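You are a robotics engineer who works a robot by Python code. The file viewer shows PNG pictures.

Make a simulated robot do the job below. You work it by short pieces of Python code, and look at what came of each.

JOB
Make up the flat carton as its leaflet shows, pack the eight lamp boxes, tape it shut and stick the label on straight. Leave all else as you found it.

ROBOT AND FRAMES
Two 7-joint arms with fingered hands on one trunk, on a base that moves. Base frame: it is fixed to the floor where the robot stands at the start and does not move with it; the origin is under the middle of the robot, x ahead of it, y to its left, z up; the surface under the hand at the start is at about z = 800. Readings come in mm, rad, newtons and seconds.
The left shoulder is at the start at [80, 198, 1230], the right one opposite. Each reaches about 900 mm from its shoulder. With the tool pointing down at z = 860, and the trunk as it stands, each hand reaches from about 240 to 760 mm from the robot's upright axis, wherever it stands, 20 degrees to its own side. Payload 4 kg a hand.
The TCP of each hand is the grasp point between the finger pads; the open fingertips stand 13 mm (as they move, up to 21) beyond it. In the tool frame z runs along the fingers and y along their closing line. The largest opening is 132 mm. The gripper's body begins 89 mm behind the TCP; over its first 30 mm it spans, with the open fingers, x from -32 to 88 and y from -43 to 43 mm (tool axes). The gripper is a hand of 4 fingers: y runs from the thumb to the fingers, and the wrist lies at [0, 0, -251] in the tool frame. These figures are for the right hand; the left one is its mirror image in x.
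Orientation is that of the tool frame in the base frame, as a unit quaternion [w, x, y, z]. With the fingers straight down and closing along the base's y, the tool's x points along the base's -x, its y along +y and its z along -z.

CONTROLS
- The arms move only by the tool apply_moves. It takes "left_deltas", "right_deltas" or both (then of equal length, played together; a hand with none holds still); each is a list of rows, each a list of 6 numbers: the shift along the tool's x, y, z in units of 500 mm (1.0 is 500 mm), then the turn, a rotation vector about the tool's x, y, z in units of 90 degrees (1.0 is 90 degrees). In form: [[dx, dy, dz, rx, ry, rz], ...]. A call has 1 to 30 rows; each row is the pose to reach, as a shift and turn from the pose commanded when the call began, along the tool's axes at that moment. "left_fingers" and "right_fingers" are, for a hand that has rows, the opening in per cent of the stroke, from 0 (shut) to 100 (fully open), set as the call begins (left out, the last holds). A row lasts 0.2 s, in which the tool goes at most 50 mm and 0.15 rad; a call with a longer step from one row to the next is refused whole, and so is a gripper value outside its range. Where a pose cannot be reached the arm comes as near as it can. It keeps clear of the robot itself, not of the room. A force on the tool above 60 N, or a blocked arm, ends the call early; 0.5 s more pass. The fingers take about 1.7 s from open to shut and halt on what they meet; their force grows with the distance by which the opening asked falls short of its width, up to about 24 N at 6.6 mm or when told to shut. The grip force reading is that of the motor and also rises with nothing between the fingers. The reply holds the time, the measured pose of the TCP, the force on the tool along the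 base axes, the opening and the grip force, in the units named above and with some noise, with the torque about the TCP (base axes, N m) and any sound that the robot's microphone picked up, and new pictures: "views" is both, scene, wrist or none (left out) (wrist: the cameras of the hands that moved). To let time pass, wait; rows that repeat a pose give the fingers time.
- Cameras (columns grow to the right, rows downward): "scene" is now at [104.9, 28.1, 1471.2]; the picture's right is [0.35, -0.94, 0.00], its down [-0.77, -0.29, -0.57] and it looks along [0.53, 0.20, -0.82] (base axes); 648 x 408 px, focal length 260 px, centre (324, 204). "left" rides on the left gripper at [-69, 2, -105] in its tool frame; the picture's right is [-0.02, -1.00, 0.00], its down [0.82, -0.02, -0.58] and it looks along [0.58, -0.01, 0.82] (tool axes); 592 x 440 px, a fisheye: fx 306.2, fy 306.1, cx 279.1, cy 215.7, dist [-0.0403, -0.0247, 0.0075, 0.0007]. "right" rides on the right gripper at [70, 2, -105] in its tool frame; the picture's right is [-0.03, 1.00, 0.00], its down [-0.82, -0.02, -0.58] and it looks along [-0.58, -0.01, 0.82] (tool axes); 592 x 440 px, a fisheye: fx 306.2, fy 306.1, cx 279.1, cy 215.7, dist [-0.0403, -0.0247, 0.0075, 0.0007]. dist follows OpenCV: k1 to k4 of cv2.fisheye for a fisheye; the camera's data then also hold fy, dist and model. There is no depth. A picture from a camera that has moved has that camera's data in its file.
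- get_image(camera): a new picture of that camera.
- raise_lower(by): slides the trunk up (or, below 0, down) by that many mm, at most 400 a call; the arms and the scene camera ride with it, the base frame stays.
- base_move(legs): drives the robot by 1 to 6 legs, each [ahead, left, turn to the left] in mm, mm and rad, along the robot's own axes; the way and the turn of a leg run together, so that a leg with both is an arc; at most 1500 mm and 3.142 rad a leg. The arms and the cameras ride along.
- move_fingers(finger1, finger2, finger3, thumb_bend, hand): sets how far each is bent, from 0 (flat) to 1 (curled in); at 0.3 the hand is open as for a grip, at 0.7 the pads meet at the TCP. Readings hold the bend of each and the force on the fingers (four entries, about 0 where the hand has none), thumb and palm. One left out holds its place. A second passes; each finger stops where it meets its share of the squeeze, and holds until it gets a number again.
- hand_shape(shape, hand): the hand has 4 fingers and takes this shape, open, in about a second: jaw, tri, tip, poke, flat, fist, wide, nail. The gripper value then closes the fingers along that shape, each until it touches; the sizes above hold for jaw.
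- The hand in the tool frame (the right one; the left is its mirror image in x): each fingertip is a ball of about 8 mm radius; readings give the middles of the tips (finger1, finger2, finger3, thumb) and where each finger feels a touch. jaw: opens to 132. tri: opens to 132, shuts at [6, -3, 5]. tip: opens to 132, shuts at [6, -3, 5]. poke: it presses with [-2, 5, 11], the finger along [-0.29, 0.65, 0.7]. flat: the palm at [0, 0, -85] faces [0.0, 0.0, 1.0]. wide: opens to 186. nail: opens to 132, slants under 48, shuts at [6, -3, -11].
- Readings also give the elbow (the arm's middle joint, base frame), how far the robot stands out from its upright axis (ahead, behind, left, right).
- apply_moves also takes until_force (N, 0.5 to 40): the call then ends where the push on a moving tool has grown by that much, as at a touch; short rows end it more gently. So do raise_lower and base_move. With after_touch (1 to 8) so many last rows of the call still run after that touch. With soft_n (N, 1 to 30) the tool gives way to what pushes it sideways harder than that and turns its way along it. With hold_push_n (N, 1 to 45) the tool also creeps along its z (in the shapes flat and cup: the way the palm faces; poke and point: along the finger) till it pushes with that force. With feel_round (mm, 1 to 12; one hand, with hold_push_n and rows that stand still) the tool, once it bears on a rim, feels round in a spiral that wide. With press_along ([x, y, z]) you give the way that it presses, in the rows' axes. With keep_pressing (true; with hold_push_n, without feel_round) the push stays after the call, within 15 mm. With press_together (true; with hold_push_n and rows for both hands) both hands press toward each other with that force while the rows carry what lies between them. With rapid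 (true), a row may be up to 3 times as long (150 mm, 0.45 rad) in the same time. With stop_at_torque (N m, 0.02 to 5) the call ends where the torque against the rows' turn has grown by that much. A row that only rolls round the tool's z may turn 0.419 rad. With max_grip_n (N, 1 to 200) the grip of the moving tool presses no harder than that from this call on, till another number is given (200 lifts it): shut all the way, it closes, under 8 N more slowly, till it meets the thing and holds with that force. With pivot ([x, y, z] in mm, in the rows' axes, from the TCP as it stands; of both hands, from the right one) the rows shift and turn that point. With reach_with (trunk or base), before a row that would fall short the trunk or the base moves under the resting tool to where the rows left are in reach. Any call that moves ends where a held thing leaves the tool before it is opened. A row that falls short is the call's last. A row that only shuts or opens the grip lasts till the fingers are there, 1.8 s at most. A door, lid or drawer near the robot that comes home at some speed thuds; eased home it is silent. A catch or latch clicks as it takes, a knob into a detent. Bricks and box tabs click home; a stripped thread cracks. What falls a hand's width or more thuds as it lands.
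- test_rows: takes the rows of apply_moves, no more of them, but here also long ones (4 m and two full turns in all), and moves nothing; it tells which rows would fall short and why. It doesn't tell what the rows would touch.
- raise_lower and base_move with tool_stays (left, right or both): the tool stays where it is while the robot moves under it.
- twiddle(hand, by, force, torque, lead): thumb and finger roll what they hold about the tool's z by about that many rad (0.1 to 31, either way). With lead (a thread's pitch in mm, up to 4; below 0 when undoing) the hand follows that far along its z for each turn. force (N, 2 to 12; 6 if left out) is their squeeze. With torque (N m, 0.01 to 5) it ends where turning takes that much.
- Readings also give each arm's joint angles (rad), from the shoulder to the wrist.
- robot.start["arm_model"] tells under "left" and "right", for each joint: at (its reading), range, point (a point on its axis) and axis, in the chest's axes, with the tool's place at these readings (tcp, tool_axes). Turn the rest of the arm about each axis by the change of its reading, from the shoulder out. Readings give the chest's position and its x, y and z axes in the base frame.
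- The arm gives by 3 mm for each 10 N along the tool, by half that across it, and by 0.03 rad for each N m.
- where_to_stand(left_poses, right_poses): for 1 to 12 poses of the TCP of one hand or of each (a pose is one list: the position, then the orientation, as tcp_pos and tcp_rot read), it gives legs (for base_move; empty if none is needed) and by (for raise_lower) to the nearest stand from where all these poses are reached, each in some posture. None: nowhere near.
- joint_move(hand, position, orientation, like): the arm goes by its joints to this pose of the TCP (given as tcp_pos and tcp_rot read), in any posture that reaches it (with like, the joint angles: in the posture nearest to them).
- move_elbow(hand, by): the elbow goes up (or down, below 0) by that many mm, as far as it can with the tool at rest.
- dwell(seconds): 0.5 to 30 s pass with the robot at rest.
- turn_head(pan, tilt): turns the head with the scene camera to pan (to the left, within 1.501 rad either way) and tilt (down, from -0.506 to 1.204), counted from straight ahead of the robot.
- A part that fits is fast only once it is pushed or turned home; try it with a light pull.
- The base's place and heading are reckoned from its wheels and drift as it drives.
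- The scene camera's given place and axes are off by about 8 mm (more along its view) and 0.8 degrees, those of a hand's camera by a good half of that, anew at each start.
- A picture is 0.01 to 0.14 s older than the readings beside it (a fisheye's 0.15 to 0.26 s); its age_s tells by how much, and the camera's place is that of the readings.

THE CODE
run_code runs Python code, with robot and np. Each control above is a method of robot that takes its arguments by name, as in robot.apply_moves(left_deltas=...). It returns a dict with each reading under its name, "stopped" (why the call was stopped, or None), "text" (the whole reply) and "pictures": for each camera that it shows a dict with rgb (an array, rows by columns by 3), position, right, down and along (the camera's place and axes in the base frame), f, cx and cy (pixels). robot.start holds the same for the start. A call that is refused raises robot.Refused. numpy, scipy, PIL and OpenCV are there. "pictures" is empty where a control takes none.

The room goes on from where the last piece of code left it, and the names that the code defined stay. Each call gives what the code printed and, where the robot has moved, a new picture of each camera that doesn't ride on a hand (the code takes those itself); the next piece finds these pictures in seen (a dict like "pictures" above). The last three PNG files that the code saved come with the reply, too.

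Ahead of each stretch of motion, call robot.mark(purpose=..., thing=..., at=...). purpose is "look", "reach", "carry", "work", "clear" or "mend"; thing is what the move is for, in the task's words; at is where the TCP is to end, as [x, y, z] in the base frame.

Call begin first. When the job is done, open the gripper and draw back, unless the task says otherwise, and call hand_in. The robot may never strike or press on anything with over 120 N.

Request:
begin()

```text
The code runs in /workdir/runs/start0.
time_s: 0.0
left_tcp_pos: [377.4, 372.7, 896.3]
left_tcp_rot: [0.001, 0.001, 1.0, 0.001]
left_contact_force: [-0.1, 0.2, 0.1]
left_moment: [0.02, 0.01, 0.0]
left_opening: 131.8
left_grasp_force: 0.1
left_shape: jaw
left_bend: [0.3, 0.3, 0.3, 0.3]
left_finger forces: [0.1, 0.0, 0.0, 0.1, 0.1, 0.1]
left_fingertips: [[-18.1, 74.1, 5.8], [17.7, 74.5, 4.9], [17.8, -74.0, 5.4], [-17.9, -73.9, 4.6]]
left_joint angles: [0.531, -0.665, 1.66, 1.068, 1.295, -2.861, 2.335]
left_elbow: [128.3, 225.0, 1035.5]
right_tcp_pos: [389.5, -25.9, 899.3]
right_tcp_rot: [0.001, 0.0, 1.0, 0.0]
right_contact_force: [0.5, -0.2, 0.0]
right_moment: [0.0, 0.0, -0.02]
right_opening: 131.7
right_grasp_force: 0.1
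right_shape: jaw
right_bend: [0.3, 0.3, 0.3, 0.3]
right_finger forces: [0.0, 0.0, 0.0, 0.1, 0.0, 0.0]
right_fingertips: [[17.7, 74.5, 5.4], [-17.6, 74.2, 5.0], [-17.7, -74.2, 5.2], [17.6, -73.9, 5.0]]
right_joint angles: [-0.508, -0.625, 1.66, 1.026, 1.847, 2.861, 0.784]
right_elbow: [136.5, -165.0, 1038.6]
trunk travel left (down, up): [-639.0, 201.0]
robot x, y, heading: [-2.0, -3.2, 0.0]
stands out: [472.0, 275.0, 455.0, 322.0]
chest position: [1.6, 1.6, 1229.0]
chest axes: [[1.0, 0.0, -0.0013], [0.0, 1.0, -0.0007], [0.0013, 0.0007, 1.0]]
head pan, tilt: [0.356, 0.962]
at 0 s; pictures: scene
```

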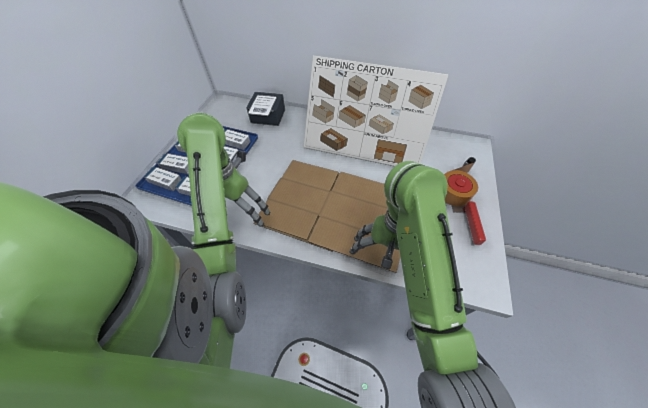

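```python
from PIL import Image
import cv2, json
def save(p,name,scale=1,crop=None):
    a=p['rgb'] if isinstance(p,dict) else p
    im=Image.fromarray(a)
    if crop: im=im.crop(crop)
    if scale!=1: im=im.resize((int(im.width*scale),int(im.height*scale)),Image.LANCZOS)
    im.save(name)
print(robot.start.keys())
r=robot.get_image(camera='scene'); print(r.keys()); 
ps=r['pictures']['scene']; print({k:v for k,v in ps.items() if k!='rgb'})
pl=robot.get_image(camera='left')['pictures']['left']
pr=robot.get_image(camera='right')['pictures']['right']
print({k:v for k,v in pl.items() if k!='rgb'})
save(ps,'s.png',3,(110,30,540,330)); save(pl,'l.png',2); save(pr,'r.png',2)
print(robot.start['arm_model'])
```

```text
dict_keys(['stopped', 'text', 'time_s', 'left_tcp_pos', 'left_tcp_rot', 'left_contact_force', 'left_moment', 'left_opening', 'left_grasp_force', 'left_shape', 'left_bend', 'left_finger forces', 'left_fingertips', 'left_joint angles', 'left_elbow', 'right_tcp_pos', 'right_tcp_rot', 'right_contact_force', 'right_moment', 'right_opening', 'right_grasp_force', 'right_shape', 'right_bend', 'right_finger forces', 'right_fingertips', 'right_joint angles', 'right_elbow', 'trunk travel left (down, up)', 'robot x, y, heading', 'stands out', 'chest position', 'chest axes', 'head pan, tilt', 'pictures', 'arm_model'])
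dict_keys(['stopped', 'text', 'taken', 'pictures'])
{'position': array([ 104.9,   28.1, 1471.2]), 'right': array([ 3.478e-01, -9.376e-01,  2.000e-04]), 'down': array([-0.7701, -0.2858, -0.5703]), 'along': array([ 0.5348,  0.1982, -0.8214]), 'f': 259.6, 'cx': 324.0, 'cy': 204.0, 'age_s': 0.02}
{'position': array([ 449. ,  373.9, 1002.3]), 'right': array([ 0.0252, -0.9997, -0.0013]), 'down': array([-0.8173, -0.0214,  0.5758]), 'along': array([-0.5757, -0.0135, -0.8175]), 'f': 306.2, 'cx': 279.1, 'cy': 215.7, 'fy': 306.1, 'dist': array([-0.0403, -0.0247,  0.0075,  0.0007]), 'model': 'fisheye', 'age_s': 0.182}
{'left': {'at': [0.52988, -0.66497, 1.66068, 1.06901, 1.29416, -2.86025, 2.3349], 'range': [[-1.8675, 1.8675], [-1.15192, 2.16421], [-0.45379, 1.65806], [0.03491, 2.56563], [-2.86234, 2.86234], [-2.86234, 2.86234], [-3.00197, 3.00197]], 'point': [[78.3, 196.7, 100.4], [78.5, 196.7, 0.4], [-10.8, 144.4, -131.9], [127.8, 225.6, -192.8], [216.7, 277.7, -178.1], [374.2, 369.9, -79.5], [374.6, 370.2, -149.5]], 'axis': [[-0.0013, -0.0007, 1.0], [0.5054, -0.8629, 0.0001], [0.5054, -0.8629, 0.0001], [0.5054, -0.8629, 0.0001], [-0.7592, -0.4447, -0.4753], [-0.6019, -0.6265, 0.4952], [-0.0047, -0.0034, 1.0]], 'slides': [False, False, False, False, False, False, False], 'tcp': [375.4, 370.8, -330.8], 'tool_axes': [[-1.0, 0.0006, -0.0047], [0.0006, 1.0, 0.0034], [0.0047, 0.0034, -1.0]]}, 'right': {'at': [-0.50807, -0.62483, 1.65981, 1.02608, 1.84691, 2.86007, 0.78418], 'range': [[-1.8675, 1.8675], [-1.15192, 2.16421], [-0.45379, 1.65806], [0.03491, 2.56563], [-2.86234, 2.86234], [-2.86234, 2.86234], [-3.00197, 3.00197]], 'point': [[78.3, -198.4, 100.2], [78.5, -198.3, 0.1], [-7.2, -246.0, -136.2], [135.1, -166.8, -190.8], [225.2, -116.7, -176.5], [385.0, -27.7, -78.5], [385.1, -27.6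, -148.5]], 'axis': [[0.0013, 0.0007, -1.0], [0.4865, -0.8737, 0.0], [0.4865, -0.8737, 0.0], [0.4865, -0.8737, 0.0], [0.7702, 0.4289, 0.472], [0.614, 0.612, -0.4984], [0.0018, 0.001, -1.0]], 'slides': [False, False, False, False, False, False, False], 'tcp': [385.4, -27.4, -329.9], 'tool_axes': [[-1.0, 0.0001, -0.0018], [0.0001, 1.0, 0.001], [0.0018, 0.001, -1.0]]}}
at 0 s; pictures: s.png, l.png, r.png
```

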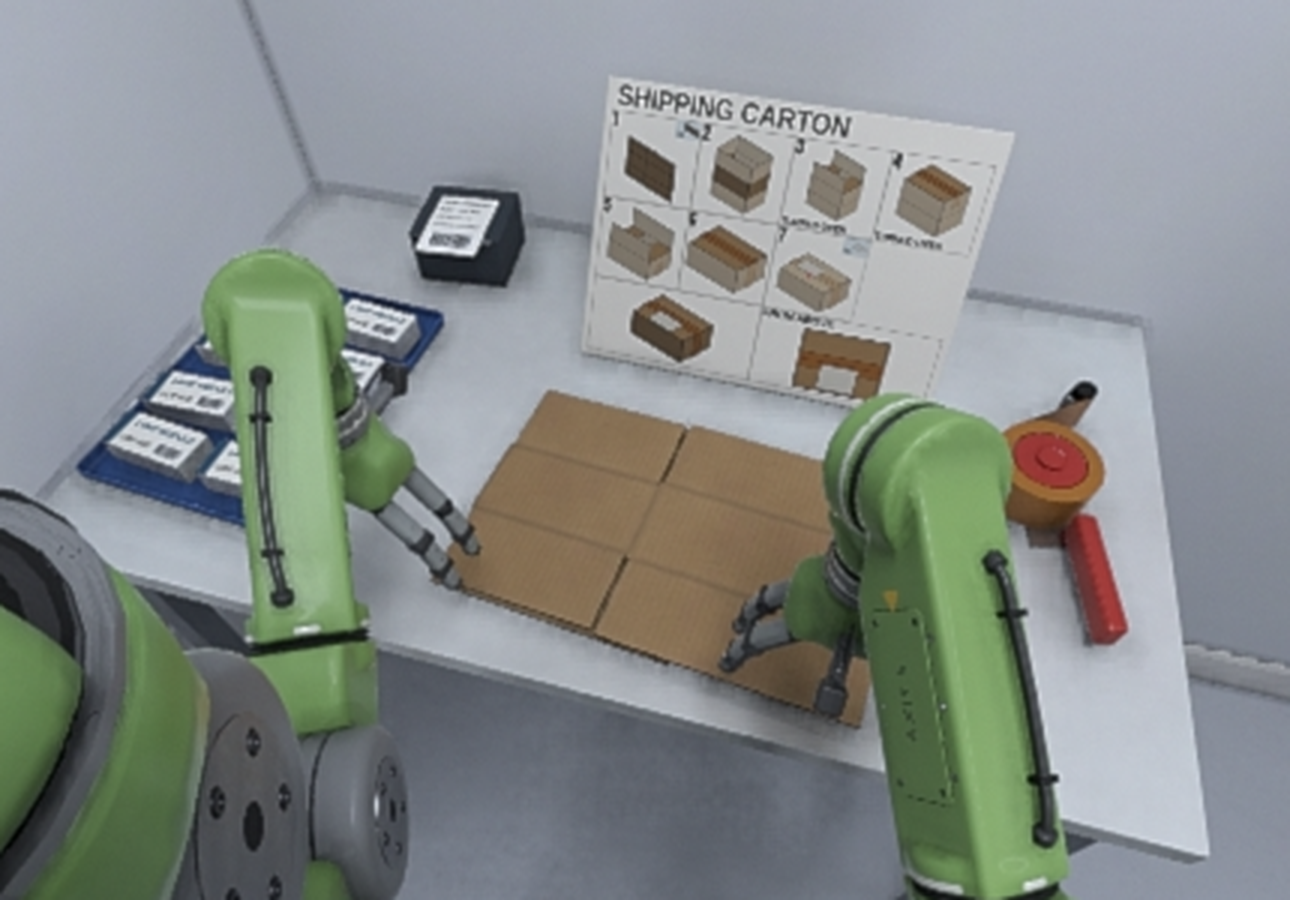

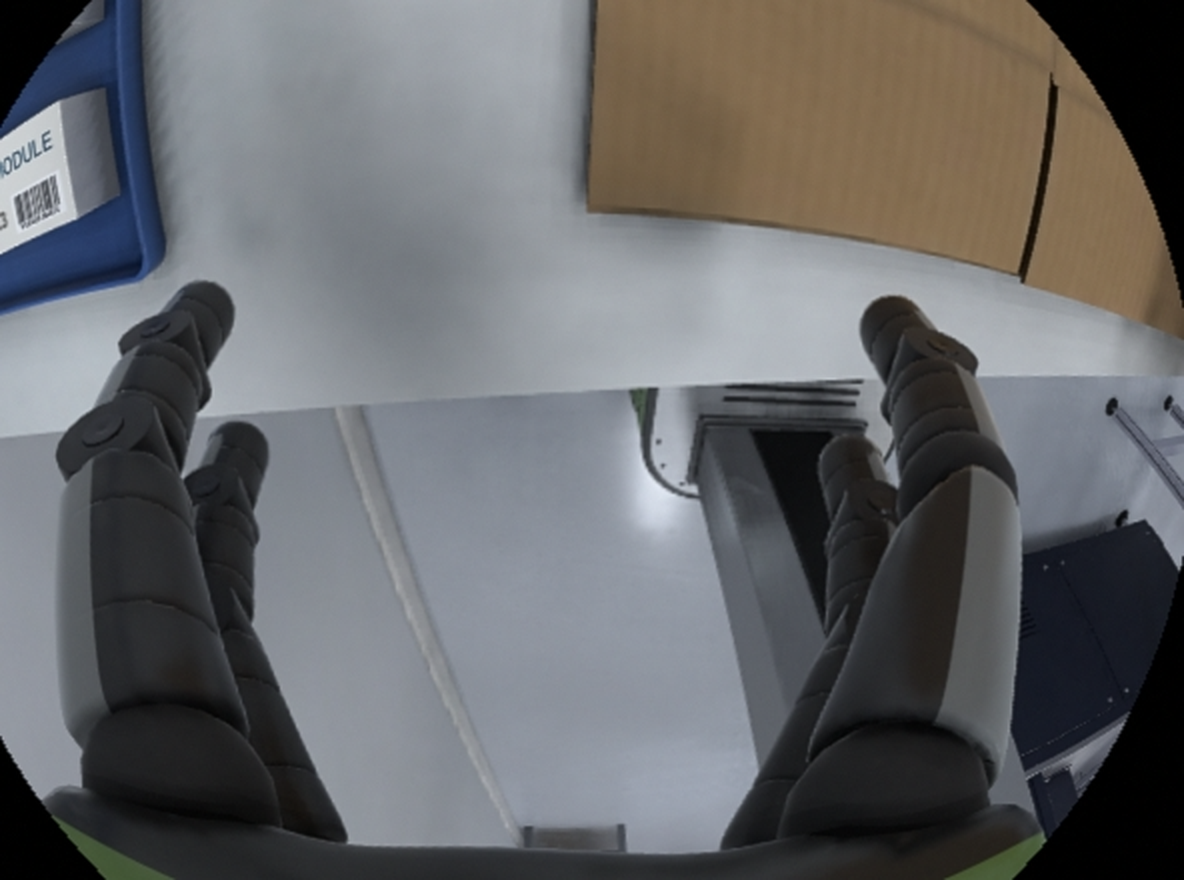

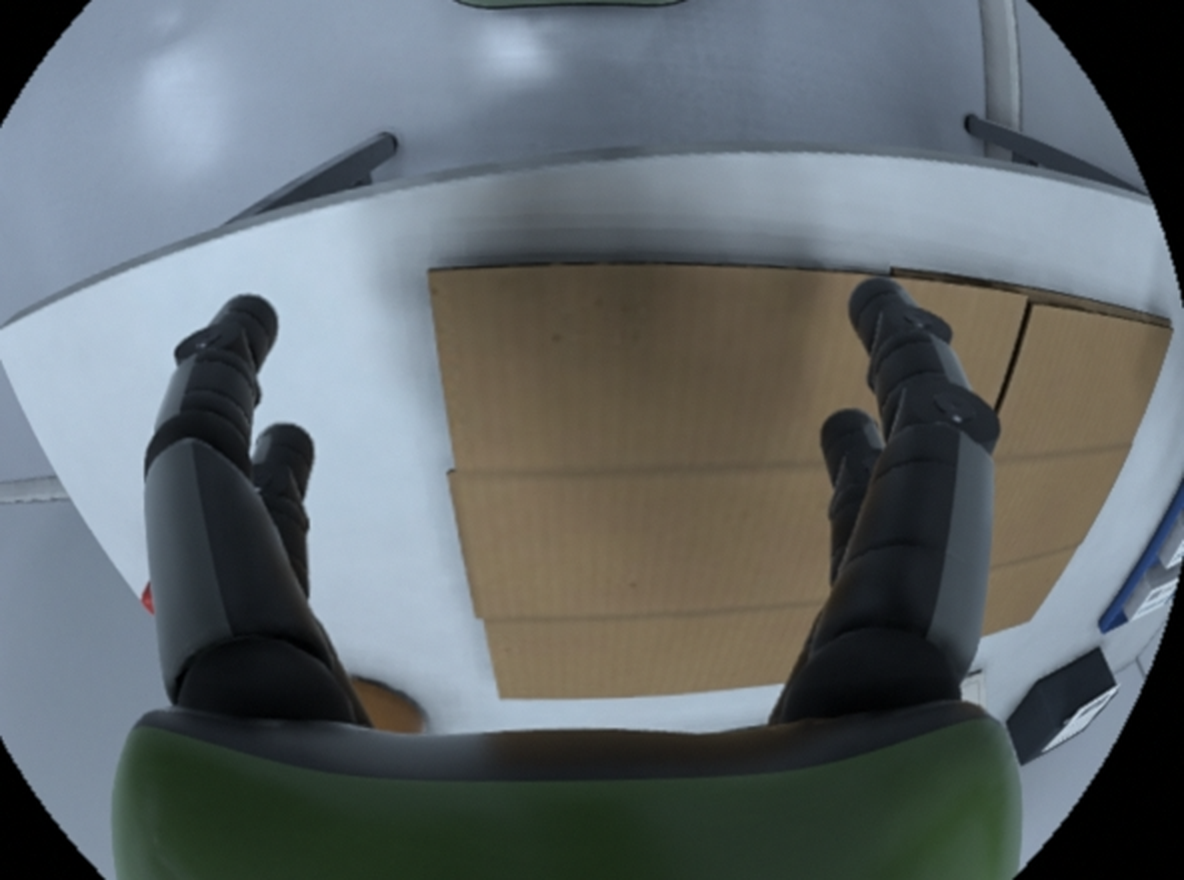

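```python
from scipy.spatial.transform import Rotation as Rot
def ray(p,u,v):
    u=np.asarray(u,float); v=np.asarray(v,float)
    if p.get('model')=='fisheye':
        K=np.array([[p['f'],0,p['cx']],[0,p['fy'],p['cy']],[0,0,1.]])
        xd=(u-p['cx'])/p['f']; yd=(v-p['cy'])/p['fy']
        td=np.hypot(xd,yd); th=td.copy(); k=p['dist']
        for _ in range(20):
            f=th*(1+k[0]*th**2+k[1]*th**4+k[2]*th**6+k[3]*th**8)-td
            df=1+3*k[0]*th**2+5*k[1]*th**4+7*k[2]*th**6+9*k[3]*th**8
            th=th-f/df
        s=np.sin(th)/np.maximum(td,1e-9)
        x,y,z=xd*s,yd*s,np.cos(th)
    else:
        x=(u-p['cx'])/p['f']; y=(v-p['cy'])/p['f']; z=np.ones_like(x)
    d=np.multiply.outer(x,p['right'])+np.multiply.outer(y,p['down'])+np.multiply.outer(z,p['along'])
    return d/np.linalg.norm(d,axis=-1,keepdims=True)
def hit(p,u,v,z=800,n=None,p0=None):
    d=ray(p,u,v); o=np.asarray(p['position'])
    if n is None: n=np.array([0,0,1.]); p0=np.array([0,0,z])
    t=((np.asarray(p0)-o)@n)/(d@n)
    return o+d*np.asarray(t)[...,None]
def proj(p,P):
    P=np.asarray(P,float)-p['position']
    x=P@p['right']; y=P@p['down']; z=P@p['along']
    if p.get('model')=='fisheye':
        r=np.hypot(x,y); th=np.arctan2(r,z); k=p['dist']
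        td=th*(1+k[0]*th**2+k[1]*th**4+k[2]*th**6+k[3]*th**8)
        s=td/np.maximum(r,1e-9)
        return np.stack([p['cx']+p['f']*x*s,p['cy']+p['fy']*y*s],-1)
    return np.stack([p['cx']+p['f']*x/z,p['cy']+p['f']*y/z],-1)
def tri(obs):
    A=np.zeros((3,3)); b=np.zeros(3)
    for p,u,v in obs:
        d=ray(p,u,v); M=np.eye(3)-np.outer(d,d); A+=M; b+=M@p['position']
    X=np.linalg.solve(A,b)
    return X,[np.round(proj(p,X)-[u,v],1) for p,u,v in obs]
def avg(cam,n=8):
    ims=[robot.get_image(camera=cam)['pictures'][cam] for _ in range(n)]
    p=dict(ims[-1]); p['rgb']=np.mean([i['rgb'].astype(float) for i in ims],0).round().astype(np.uint8); return p
def ortho(p,x0,x1,y0,y1,z=800,s=1.5,name=None,grid=50):
    # image up = +x, left = +y
    xs=np.arange(x1,x0,-1/s); ys=np.arange(y1,y0,-1/s)
    X,Y=np.meshgrid(xs,ys,indexing='ij')
    uv=proj(p,np.stack([X,Y,np.full_like(X,z)],-1)).astype(np.float32)
    im=cv2.remap(p['rgb'],uv[...,0],uv[...,1],cv2.INTER_CUBIC)
    im=np.ascontiguousarray(im)
    if grid:
        for x in range(int(np.ceil(x0/grid)*grid),int(x1)+1,grid):
            r=int((x1-x)*s); cv2.line(im,(0,r),(12,r),(255,0,0),1); cv2.putText(im,str(x),(14,r+4),0,0.4,(255,0,0),1)
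            for y in range(int(np.ceil(y0/grid)*grid),int(y1)+1,grid):
                cv2.circle(im,(int((y1-y)*s),r),1,(255,0,0),-1)
        for y in range(int(np.ceil(y0/grid)*grid),int(y1)+1,grid):
            c=int((y1-y)*s); cv2.line(im,(c,0),(c,12),(255,0,0),1); cv2.putText(im,str(y),(c-12,24),0,0.4,(255,0,0),1)
    if name: Image.fromarray(im).save(name)
    return im
S0=avg('scene',12)
ortho(S0,250,950,-450,850,800,1.1,'o.png')
src=np.float32([[110+611/3,30+77/3],[110+1014/3,30+132/3],[110+930/3,30+412/3],[110+583/3,30+352/3]])-0.33
H=cv2.getPerspectiveTransform(src,np.float32([[0,0],[1200,0],[1200,900],[0,900]]))
Image.fromarray(cv2.warpPerspective(S0['rgb'],H,(1200,900),flags=cv2.INTER_LANCZOS4)).save('leaf.png')
print(hit(S0,src[2:,0],src[2:,1]))
```

```text
[[805.73409435 -68.58414704 800.        ]
 [757.67297625 349.30592792 800.        ]]
at 0 s; pictures: o.png, leaf.png
```

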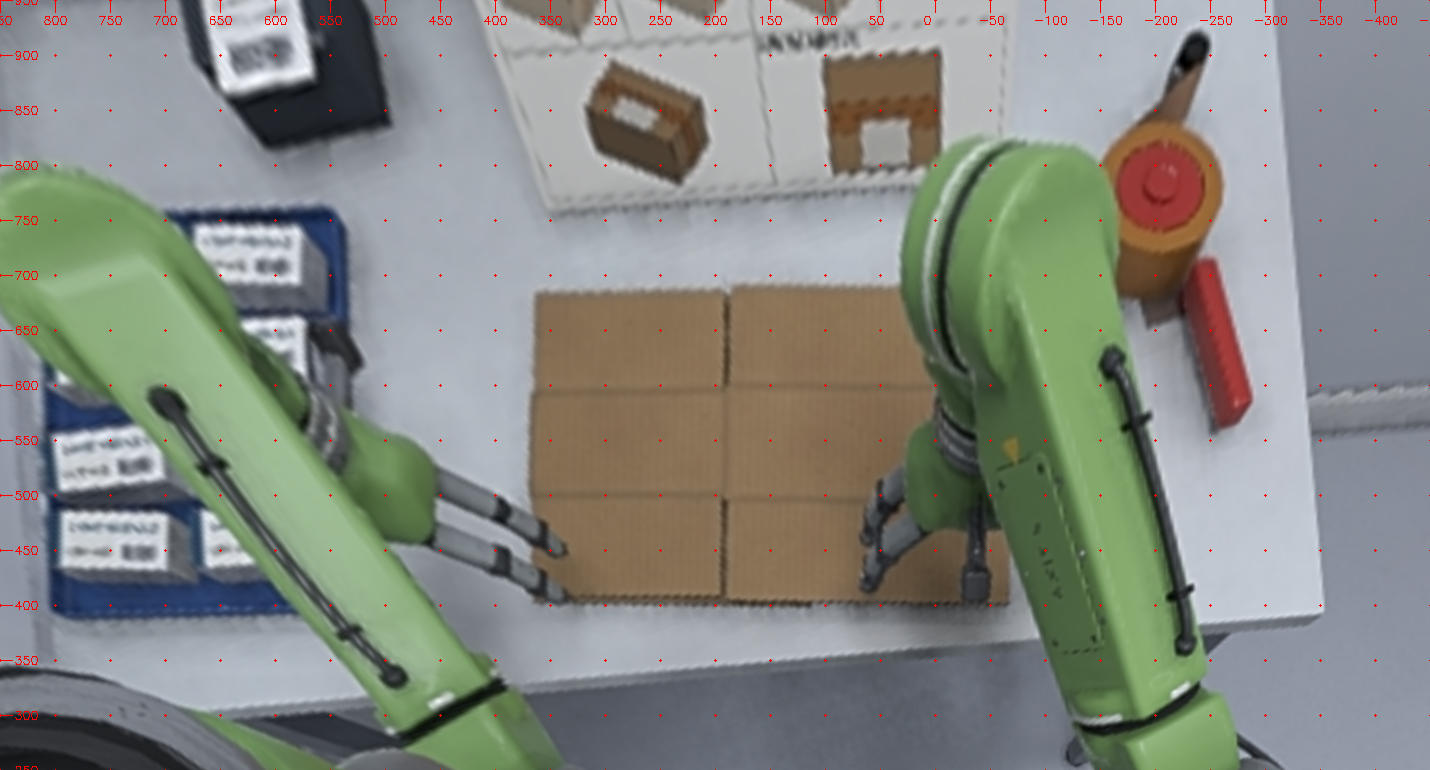

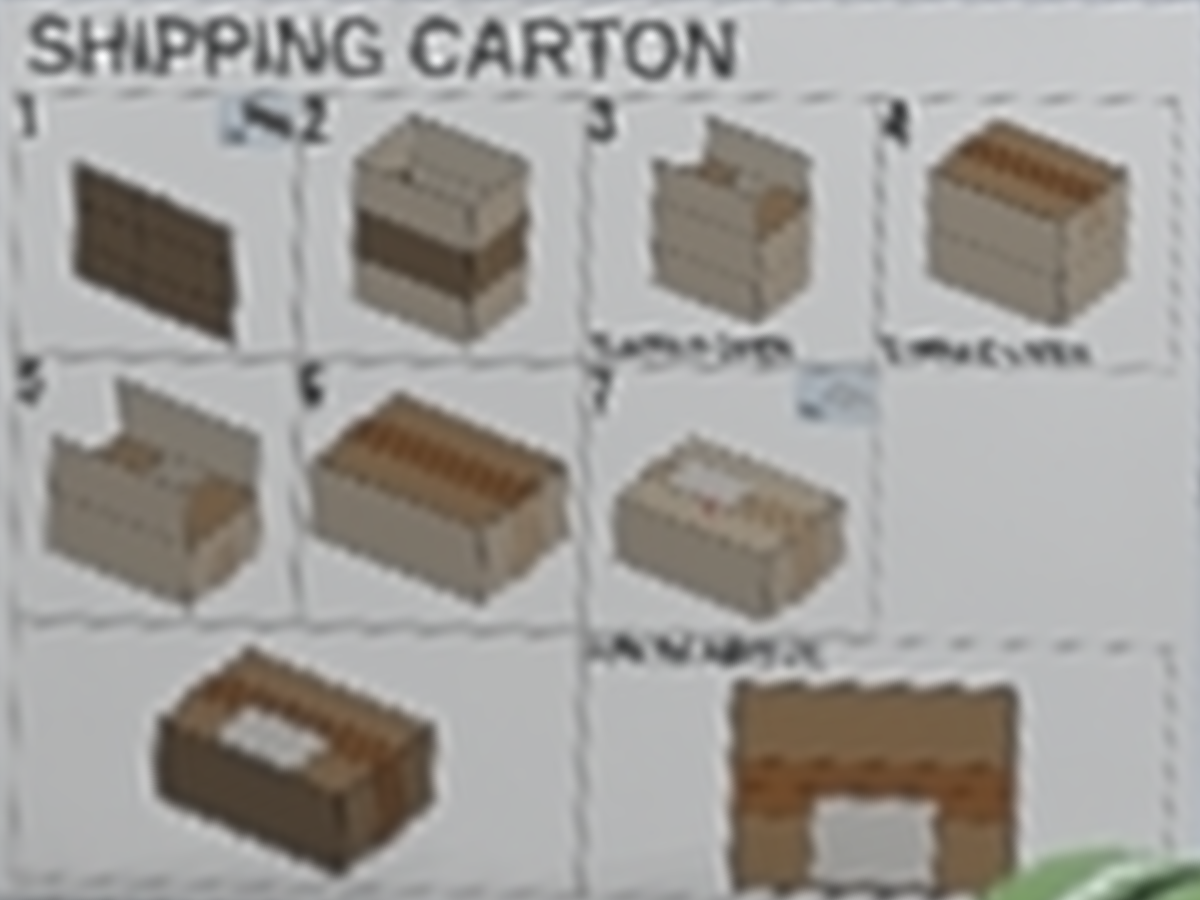

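```python
from scipy.optimize import least_squares
from scipy.spatial.transform import Slerp
AM=robot.start['arm_model']
def q2R(q): return Rot.from_quat([q[1],q[2],q[3],q[0]]).as_matrix()
def R2q(R):
    q=Rot.from_matrix(R).as_quat(); return [float(q[3]),float(q[0]),float(q[1]),float(q[2])]
def rv(v): return Rot.from_rotvec(v).as_matrix()
def Rx(d): return rv([np.radians(d),0,0])
def Ry(d): return rv([0,np.radians(d),0])
def Rz(d): return rv([0,0,np.radians(d)])
def unit(v): v=np.asarray(v,float); return v/np.linalg.norm(v)
def frame(z,y=None,x=None):
    z=unit(z)
    if y is not None:
        y=np.asarray(y,float); y=unit(y-z*(y@z)); x=np.cross(y,z)
    else:
        x=np.asarray(x,float); x=unit(x-z*(x@z)); y=np.cross(z,x)
    return np.column_stack([x,y,z])
DOWN=frame([0,0,-1],y=[0,1,0])
A=lambda *a: np.array(a,float)
def fk(h,q,chest=None,cR=None):
    m=AM[h]; R=np.eye(3); t=np.zeros(3); pts=[]
    for i in range(7):
        ax=np.array(m['axis'][i]); ax=ax/np.linalg.norm(ax); pt=np.array(m['point'][i])
        pts.append(R@pt+t)
        Ri=rv(ax*(q[i]-m['at'][i])); ti=pt-Ri@pt
        t=R@ti+t; R=R@Ri
    p=R@np.array(m['tcp'])+t; Rt=R@np.array(m['tool_axes']).T
    if chest is None: chest=np.array(ST['chest position']); 
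    if cR is None: cR=np.array(ST['chest axes']).T
    return cR@p+chest, cR@Rt, np.array(pts)@cR.T+chest
def ik(h,p,R,q0=None,chest=None,cR=None):
    lo,hi=np.array(AM[h]['range']).T
    if q0 is None: q0=np.array(ST[h+'_joint angles'])
    q0=np.clip(q0,lo+1e-3,hi-1e-3)
    def f(q):
        a,b,_=fk(h,q,chest,cR)
        return np.r_[(a-p),200*Rot.from_matrix(b@R.T).as_rotvec(),0.5*(q-q0)]
    s=least_squares(f,q0,bounds=(lo,hi),max_nfev=60)
    return s.x,np.linalg.norm(s.fun[:3]),np.linalg.norm(s.fun[3:6])/200
ST=dict(robot.start)
CMD={h:(np.array(ST[h+'_tcp_pos']),q2R(ST[h+'_tcp_rot'])) for h in('left','right')}
def cur(h): return np.array(ST[h+'_tcp_pos']),q2R(ST[h+'_tcp_rot'])
def tips(h):
    p,R=cur(h); return np.array(ST[h+'_fingertips'])@R.T+p
for h in('left','right'): print(fk(h,ST[h+'_joint angles'])[0],cur(h)[0]); print(fk(h,ST[h+'_joint angles'])[2].round())
print([m for m in dir(robot) if not m.startswith('_')])
print(robot.test_rows(right_deltas=[[0,0,-0.1,0,0,0]]))
```

```text
[376.10512786 372.30792645 896.84831361] [377.4 372.7 896.3]
[[  80.  198. 1329.]
 [  80.  198. 1229.]
 [  -9.  146. 1097.]
 [ 129.  227. 1036.]
 [ 218.  279. 1050.]
 [ 376.  372. 1148.]
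 [ 376.  372. 1078.]]
[386.40386734 -25.90634049 898.62108479] [389.5 -25.9 899.3]
[[  80. -197. 1329.]
 [  80. -197. 1229.]
 [  -6. -245. 1093.]
 [ 136. -165. 1038.]
 [ 227. -115. 1052.]
 [ 386.  -26. 1150.]
 [ 386.  -26. 1080.]]
['Refused', 'start']
{'stopped': None, 'text': 'right hand would fall short: row 1 (row 1: joint 3, 6 at its end (1 is at the shoulder); short by 50.0 mm and 0.0 rad; the last pose is in reach with the trunk moved by 50.0 mm; with reach_with the robot looks for a place from which the rows are in reach)\nright fingertips at the last pose, as now bent (base frame): [[369.0, 47.0, 944.0], [405.0, 47.0, 944.0], [405.0, -101.0, 944.0], [369.0, -101.0, 944.0]]', 'right hand would fall short': 'row 1 (row 1: joint 3, 6 at its end (1 is at the shoulder); short by 50.0 mm and 0.0 rad; the last pose is in reach with the trunk moved by 50.0 mm; with reach_with the robot looks for a place from which the rows are in reach)', 'right fingertips at the last pose, as now bent (base frame)': [[369.0, 47.0, 944.0], [405.0, 47.0, 944.0], [405.0, -101.0, 944.0], [369.0, -101.0, 944.0]], 'pictures': {}}
at 0 s; pictures: scene
```

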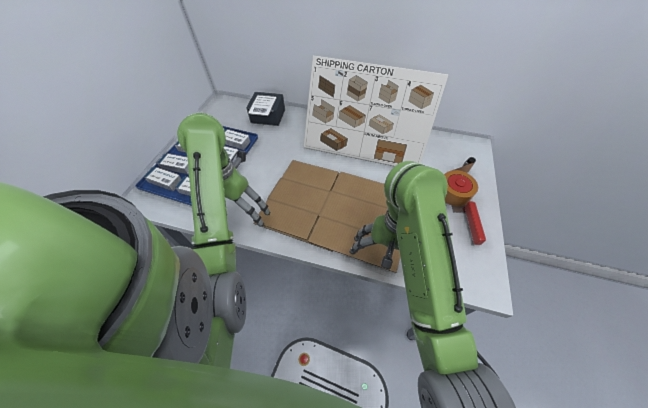

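```python
LAST={}
def upd(r):
    global ST
    for k,v in r.items():
        if k not in('pictures','text'): ST[k]=v
    LAST['r']=r
    return r
def sync(h=None):
    for k in ([h] if h else ['left','right']): CMD[k]=cur(k)
def ang(Ra,Rb): return np.linalg.norm(Rot.from_matrix(Ra.T@Rb).as_rotvec())
def dense(p0,R0,wps,blend=30):
    # dense polyline through waypoints with rounded corners
    P=[np.array(p0,float)]; Rs=[R0]
    for w in wps:
        P.append(np.array(w[0],float)); Rs.append(Rs[-1] if w[1] is None else w[1])
    oP=[P[0]]; oR=[Rs[0]]
    def lerp(i,t): return P[i]+(P[i+1]-P[i])*t, Rs[i]@rv(Rot.from_matrix(Rs[i].T@Rs[i+1]).as_rotvec()*t)
    L=[max(np.linalg.norm(P[i+1]-P[i]),1e-6) for i in range(len(P)-1)]
    for i in range(len(P)-1):
        a=0 if i==0 else min(blend/L[i],0.45); b=0 if i==len(P)-2 else min(blend/L[i],0.45)
        for t in np.linspace(a,1-b,21)[1:]:
            p,R=lerp(i,t); oP.append(p); oR.append(R)
        if i<len(P)-2 and blend>0:
            a2=min(blend/L[i+1],0.45); pa,Ra=lerp(i,1-b); pb,Rb=lerp(i+1,a2)
            va=Rot.from_matrix(Rs[i+1].T@Ra).as_rotvec(); vb=Rot.from_matrix(Rs[i+1].T@Rb).as_rotvec()
            for t in np.linspace(0,1,11)[1:]:
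                oP.append((1-t)**2*pa+2*t*(1-t)*P[i+1]+t*t*pb); oR.append(Rs[i+1]@rv((1-t)**2*va+t*t*vb))
    return oP,oR
def cost(oP,oR,step,astep):
    return np.r_[0,np.cumsum([max(np.linalg.norm(oP[i+1]-oP[i])/step,ang(oR[i],oR[i+1])/astep,1e-9) for i in range(len(oP)-1)])]
def resample(oP,oR,c,n):
    out=[]
    for s in np.linspace(0,c[-1],n+1)[1:]:
        i=min(np.searchsorted(c,s,side='right')-1,len(c)-2); t=np.clip((s-c[i])/(c[i+1]-c[i]),0,1)
        out.append((oP[i]+(oP[i+1]-oP[i])*t, oR[i]@rv(Rot.from_matrix(oR[i].T@oR[i+1]).as_rotvec()*t)))
    return out
def plan(L=None,R=None,step=40,astep=0.13,blend=30,n=None,start=None):
    D={}
    for h,w in(('left',L),('right',R)):
        if w is not None:
            s=(start or CMD)[h]
            oP,oR=dense(s[0],s[1],w,blend); D[h]=(oP,oR,cost(oP,oR,step,astep))
    N=max(1,int(np.ceil(max(d[2][-1] for d in D.values())-1e-6)))
    if n: N=max(N,n)
    return {h:resample(*d,N) for h,d in D.items()}
def torows(h,poses):
    p0,R0=CMD[h]; rows=[]; prev=np.zeros(3)
    for p,R in poses:
        v=Rot.from_matrix(R0.T@R).as_rotvec(); a=np.linalg.norm(v)
        if a>1e-6:
            alt=v*(a-2*np.pi)/a
            if np.linalg.norm(alt-prev)<np.linalg.norm(v-prev): v=alt
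        prev=v
        rows.append([float(x) for x in np.r_[R0.T@(p-p0)/500,v/(np.pi/2)]])
    return rows
def test(pl):
    N=len(next(iter(pl.values())))
    idx=list(range(N)) if N<=30 else list(np.linspace(0,N-1,30).round().astype(int))
    r=robot.test_rows(**{h+'_deltas':torows(h,[v[i] for i in idx]) for h,v in pl.items()})
    return '\n'.join(l for l in r['text'].split('\n') if 'fingertips' not in l)
def brief(hs=('left','right')):
    for h in hs:
        p,R=cur(h)
        print(h[0].upper(),'p',p.round(1),'err',(p-CMD[h][0]).round(1),'%.3f'%ang(R,CMD[h][1]),'F',ST[h+'_contact_force'],'M',ST[h+'_moment'],'op',ST[h+'_opening'],'ff',ST[h+'_finger forces'],'q',np.round(ST[h+'_joint angles'],2))
STD=('time_s','trunk travel','robot x','stands out','chest ','head pan')
def extra(r):
    for l in r['text'].split('\n'):
        if l.startswith(STD): continue
        if any(l.startswith(h+'_'+k) for h in('left','right') for k in('tcp_','contact_force','moment','opening','grasp_force','shape','bend','finger forces','fingertips','joint angles','elbow')): continue
        print('  >',l)
def run(pl,lf=None,rf=None,quiet=False,**kw):
    N=len(next(iter(pl.values()))); nch=int(np.ceil(N/30)); edges=np.linspace(0,N,nch+1).round().astype(int)
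    for a,b in zip(edges[:-1],edges[1:]):
        args={h+'_deltas':torows(h,v[a:b]) for h,v in pl.items()}
        if a==0:
            if lf is not None: args['left_fingers']=float(lf)
            if rf is not None: args['right_fingers']=float(rf)
        r=upd(robot.apply_moves(**args,**kw))
        for h,v in pl.items(): CMD[h]=v[b-1]
        if not quiet or r['stopped']: extra(r)
        if r['stopped'] or any(k in kw for k in('soft_n','hold_push_n')):
            for h in pl: sync(h)
        if r['stopped']: print('STOPPED',r['stopped']); break
    if not quiet: brief(list(pl))
    return r
def go(L=None,R=None,lf=None,rf=None,step=40,astep=0.13,blend=30,n=None,quiet=False,**kw):
    return run(plan(L,R,step,astep,blend,n),lf,rf,quiet,**kw)
def pic(c): return robot.get_image(camera=c)['pictures'][c]
def mark(purpose,thing,at): robot.mark(purpose=purpose,thing=thing,at=[float(x) for x in at])
Rl=Rz(8)@Ry(-62)@DOWN
pL=A(690,135,1040)
mark('look','leaflet',pL)
r=upd(robot.raise_lower(by=170)); extra(r); sync(); brief()
pl_=plan(R=[(pL,Rl)]); print(test(pl_))
```

```text
L p [ 378.4  372.5 1066.1] err [0. 0. 0.] 0.000 F [0.4, 0.2, -0.2] M [-0.02, 0.03, 0.0] op 131.8 ff [0.1, 0.1, 0.0, 0.0, 0.0, 0.0] q [ 0.53 -0.67  1.68  1.06  1.29 -2.85  2.33]
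R p [ 388.8  -26.6 1068.5] err [0. 0. 0.] 0.000 F [0.6, -0.9, -0.4] M [0.03, -0.01, -0.01] op 131.7 ff [0.0, 0.0, 0.1, 0.0, 0.0, 0.0] q [-0.51 -0.62  1.67  1.02  1.84  2.87  0.78]
every row is in reach
at 2 s; pictures: scene
```

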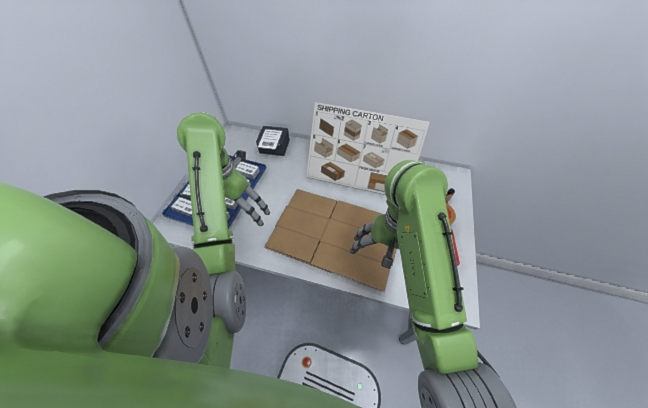

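```python
S1=avg('scene',8); R1=avg('right',4); L1=avg('left',4)
save(S1,'s.png',4,(150,80,490,340)); save(R1,'r.png',2); save(L1,'l.png',2)
```

```text
at 2 s; pictures: s.png, r.png, l.png
```

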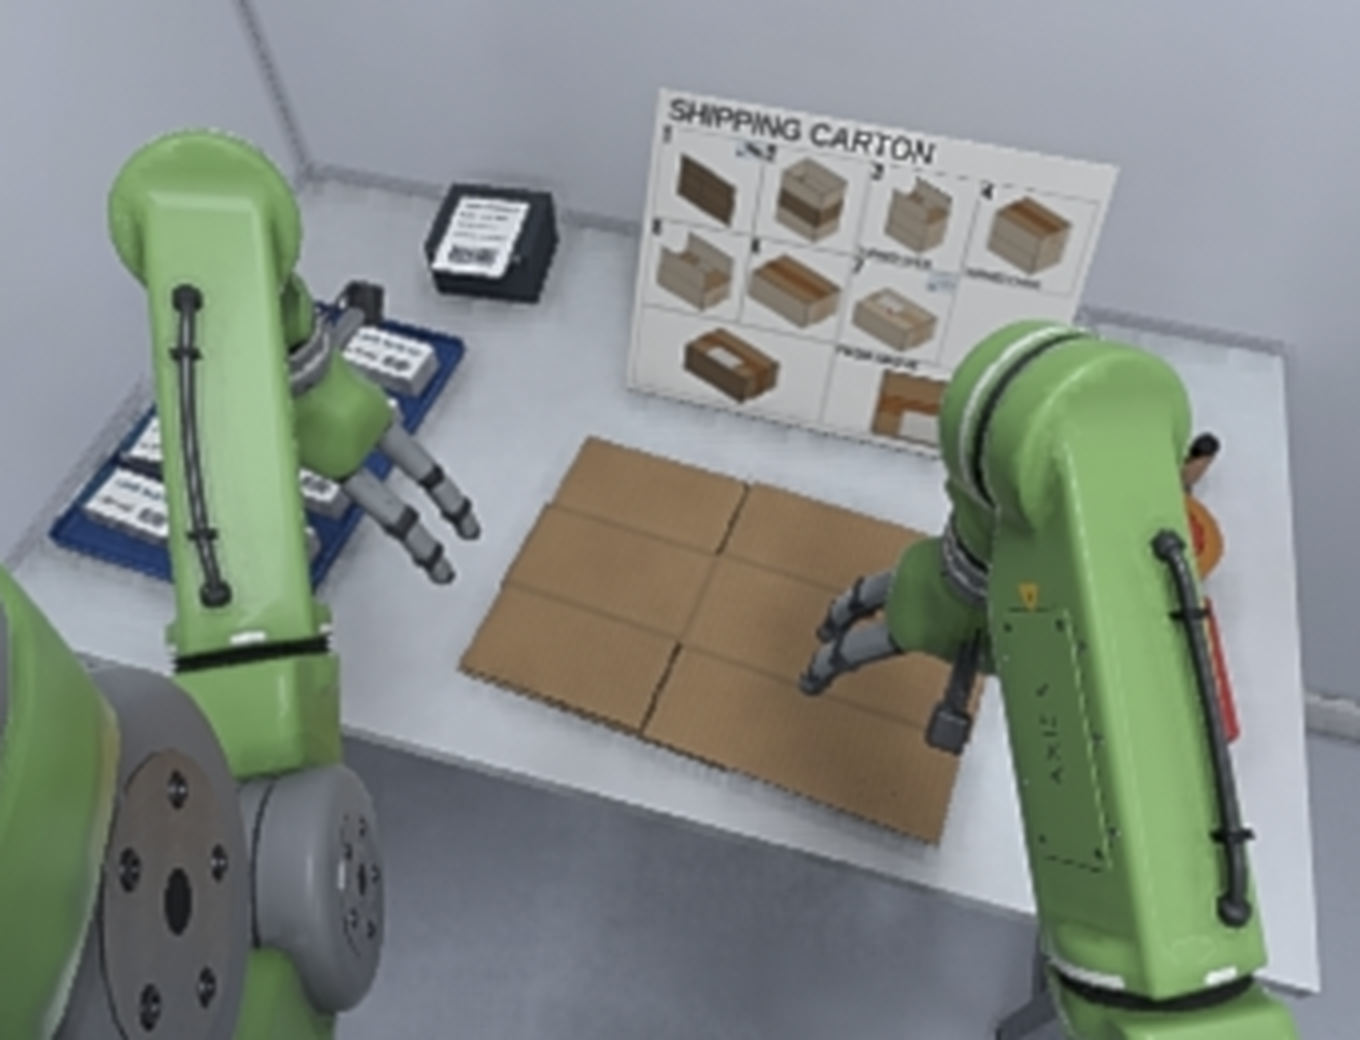

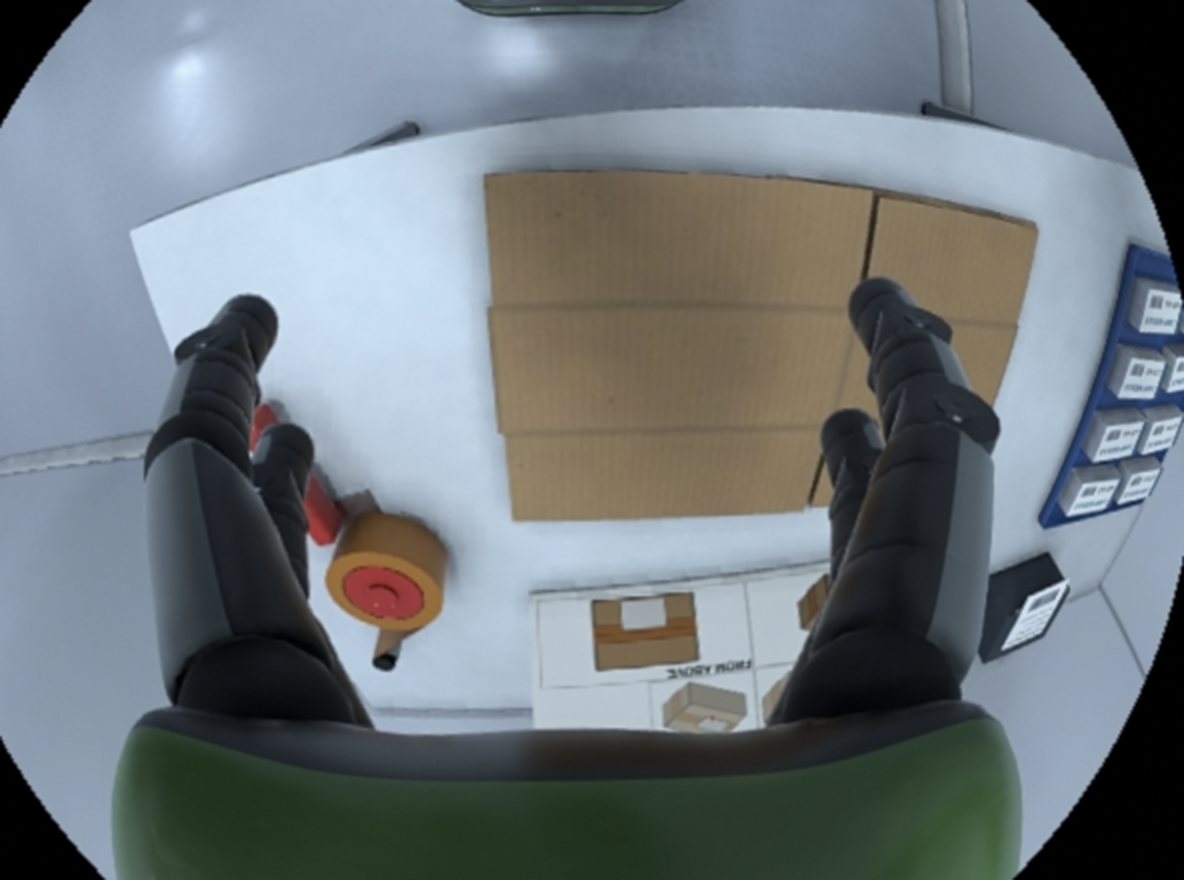

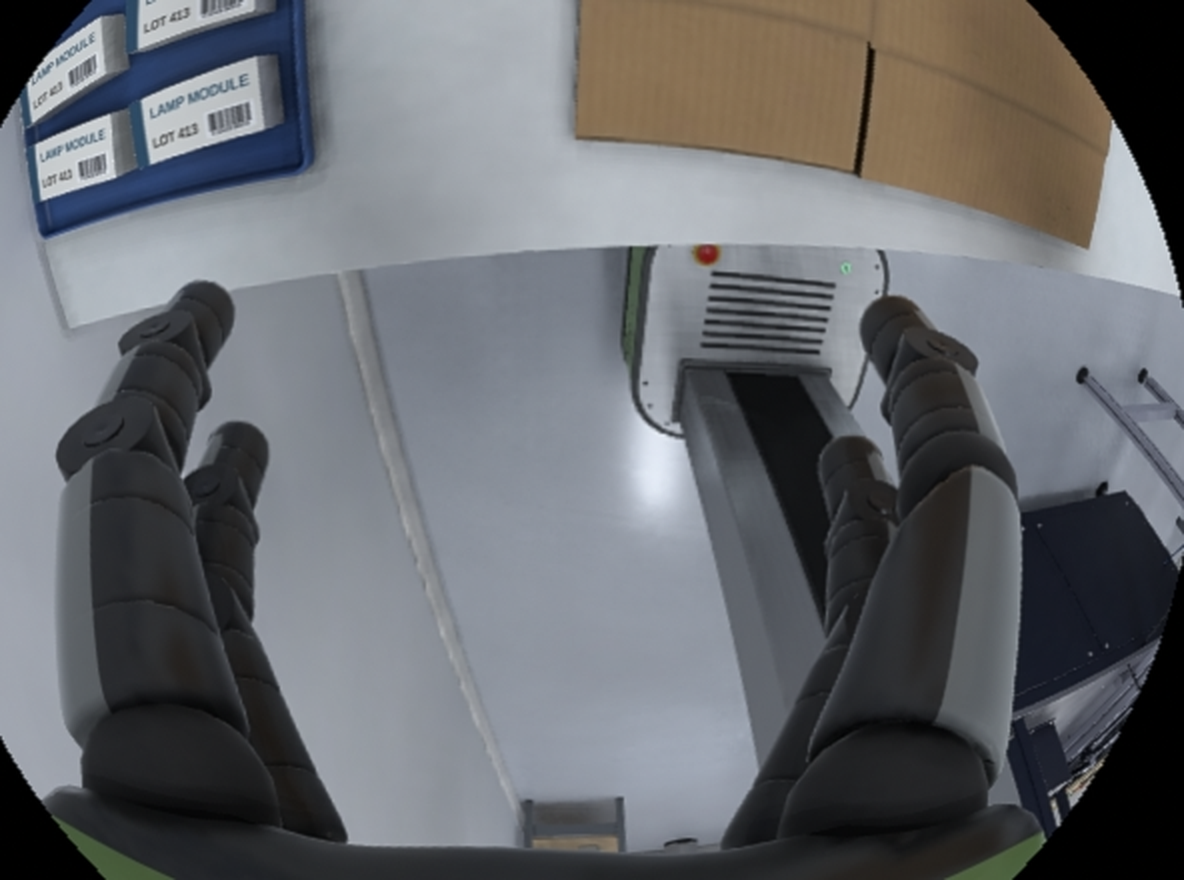

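```python
def c(u,v,s,x0=0,y0=0): return ((u+0.5)/s-0.5+x0,(v+0.5)/s-0.5+y0)
print(tri([(S0,*c(611,77,3,110,30)),(S1,*c(661,89,4,150,80))]))
print(tri([(S0,*c(1014,132,3,110,30)),(S1,*c(1118,167,4,150,80))]))
print(tri([(S0,*c(583,352,3,110,30)),(S1,*c(627,388,4,150,80))]))
print(hit(R1,*c(531,592,2)))
for nm,o in dict(nr=[(R1,*c(485,174,2)),(S1,*c(937,844,4,150,80)),(pr,*c(429,270,2))],nl=[(R1,*c(1037,225,2)),(S1,*c(461,665,4,150,80)),(L1,*c(577,137,2)),(pl,*c(588,209,2))],tab=[(R1,*c(131,232,2)),(S1,*c(1318,990,4,150,80))]).items(): print(nm,tri(o))
```

```text
(array([ 910.33802845,  363.41248056, 1056.72939718]), [array([ 0., -0.]), array([-0., -0.])])
(array([ 934.12822586,  -52.62925843, 1063.10198982]), [array([0.2, 0. ]), array([-0.2, -0.1])])
(array([760.44975029, 350.95479851, 797.04876663]), [array([-0.1, -0. ]), array([0., 0.])])
[767.68959098 -62.50737168 800.        ]
nr (array([379.97034669, -62.83906934, 846.29311918]), [array([ 2.5, -0.2]), array([0.3, 2.1]), array([-0.1,  9.7])])
nl (array([399.30866223, 362.38464232, 800.35605392]), [array([0.6, 6.3]), array([-1. ,  2.6]), array([0.3, 1.6]), array([ 1.1, -1.3])])
tab (array([ 390.55011247, -350.82453308,  803.80055971]), [array([-0.6,  2.1]), array([-0.7,  0.9])])
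at 2 s; pictures: none, as the robot has not moved
```

```python
Rl=Rz(3)@Ry(-40)@DOWN
pL=A(740,150,1085)
pl_=plan(R=[(pL,Rl)]); print(test(pl_))
mark('look','leaflet',pL)
run(pl_)
R2=avg('right',8); S2=avg('scene',8)
im=Image.fromarray(R2['rgb']).rotate(180).resize((1480,1100),Image.LANCZOS); im.save('r.png')
save(S2,'s.png',4,(150,80,490,340))
```

```text
every row is in reach
  > right joints allow a turn about the tool's z of: [1.222, -4.887]
R p [ 739.1  151.4 1087.3] err [-0.9  1.4  2.3] 0.005 F [-0.1, -0.4, 0.2] M [0.01, 0.01, 0.06] op 131.7 ff [0.0, 0.1, 0.0, 0.1, 0.1, 0.0] q [-0.6   0.84  0.35  0.58  2.38  1.39  1.76]
at 5 s; pictures: scene, r.png, s.png
```

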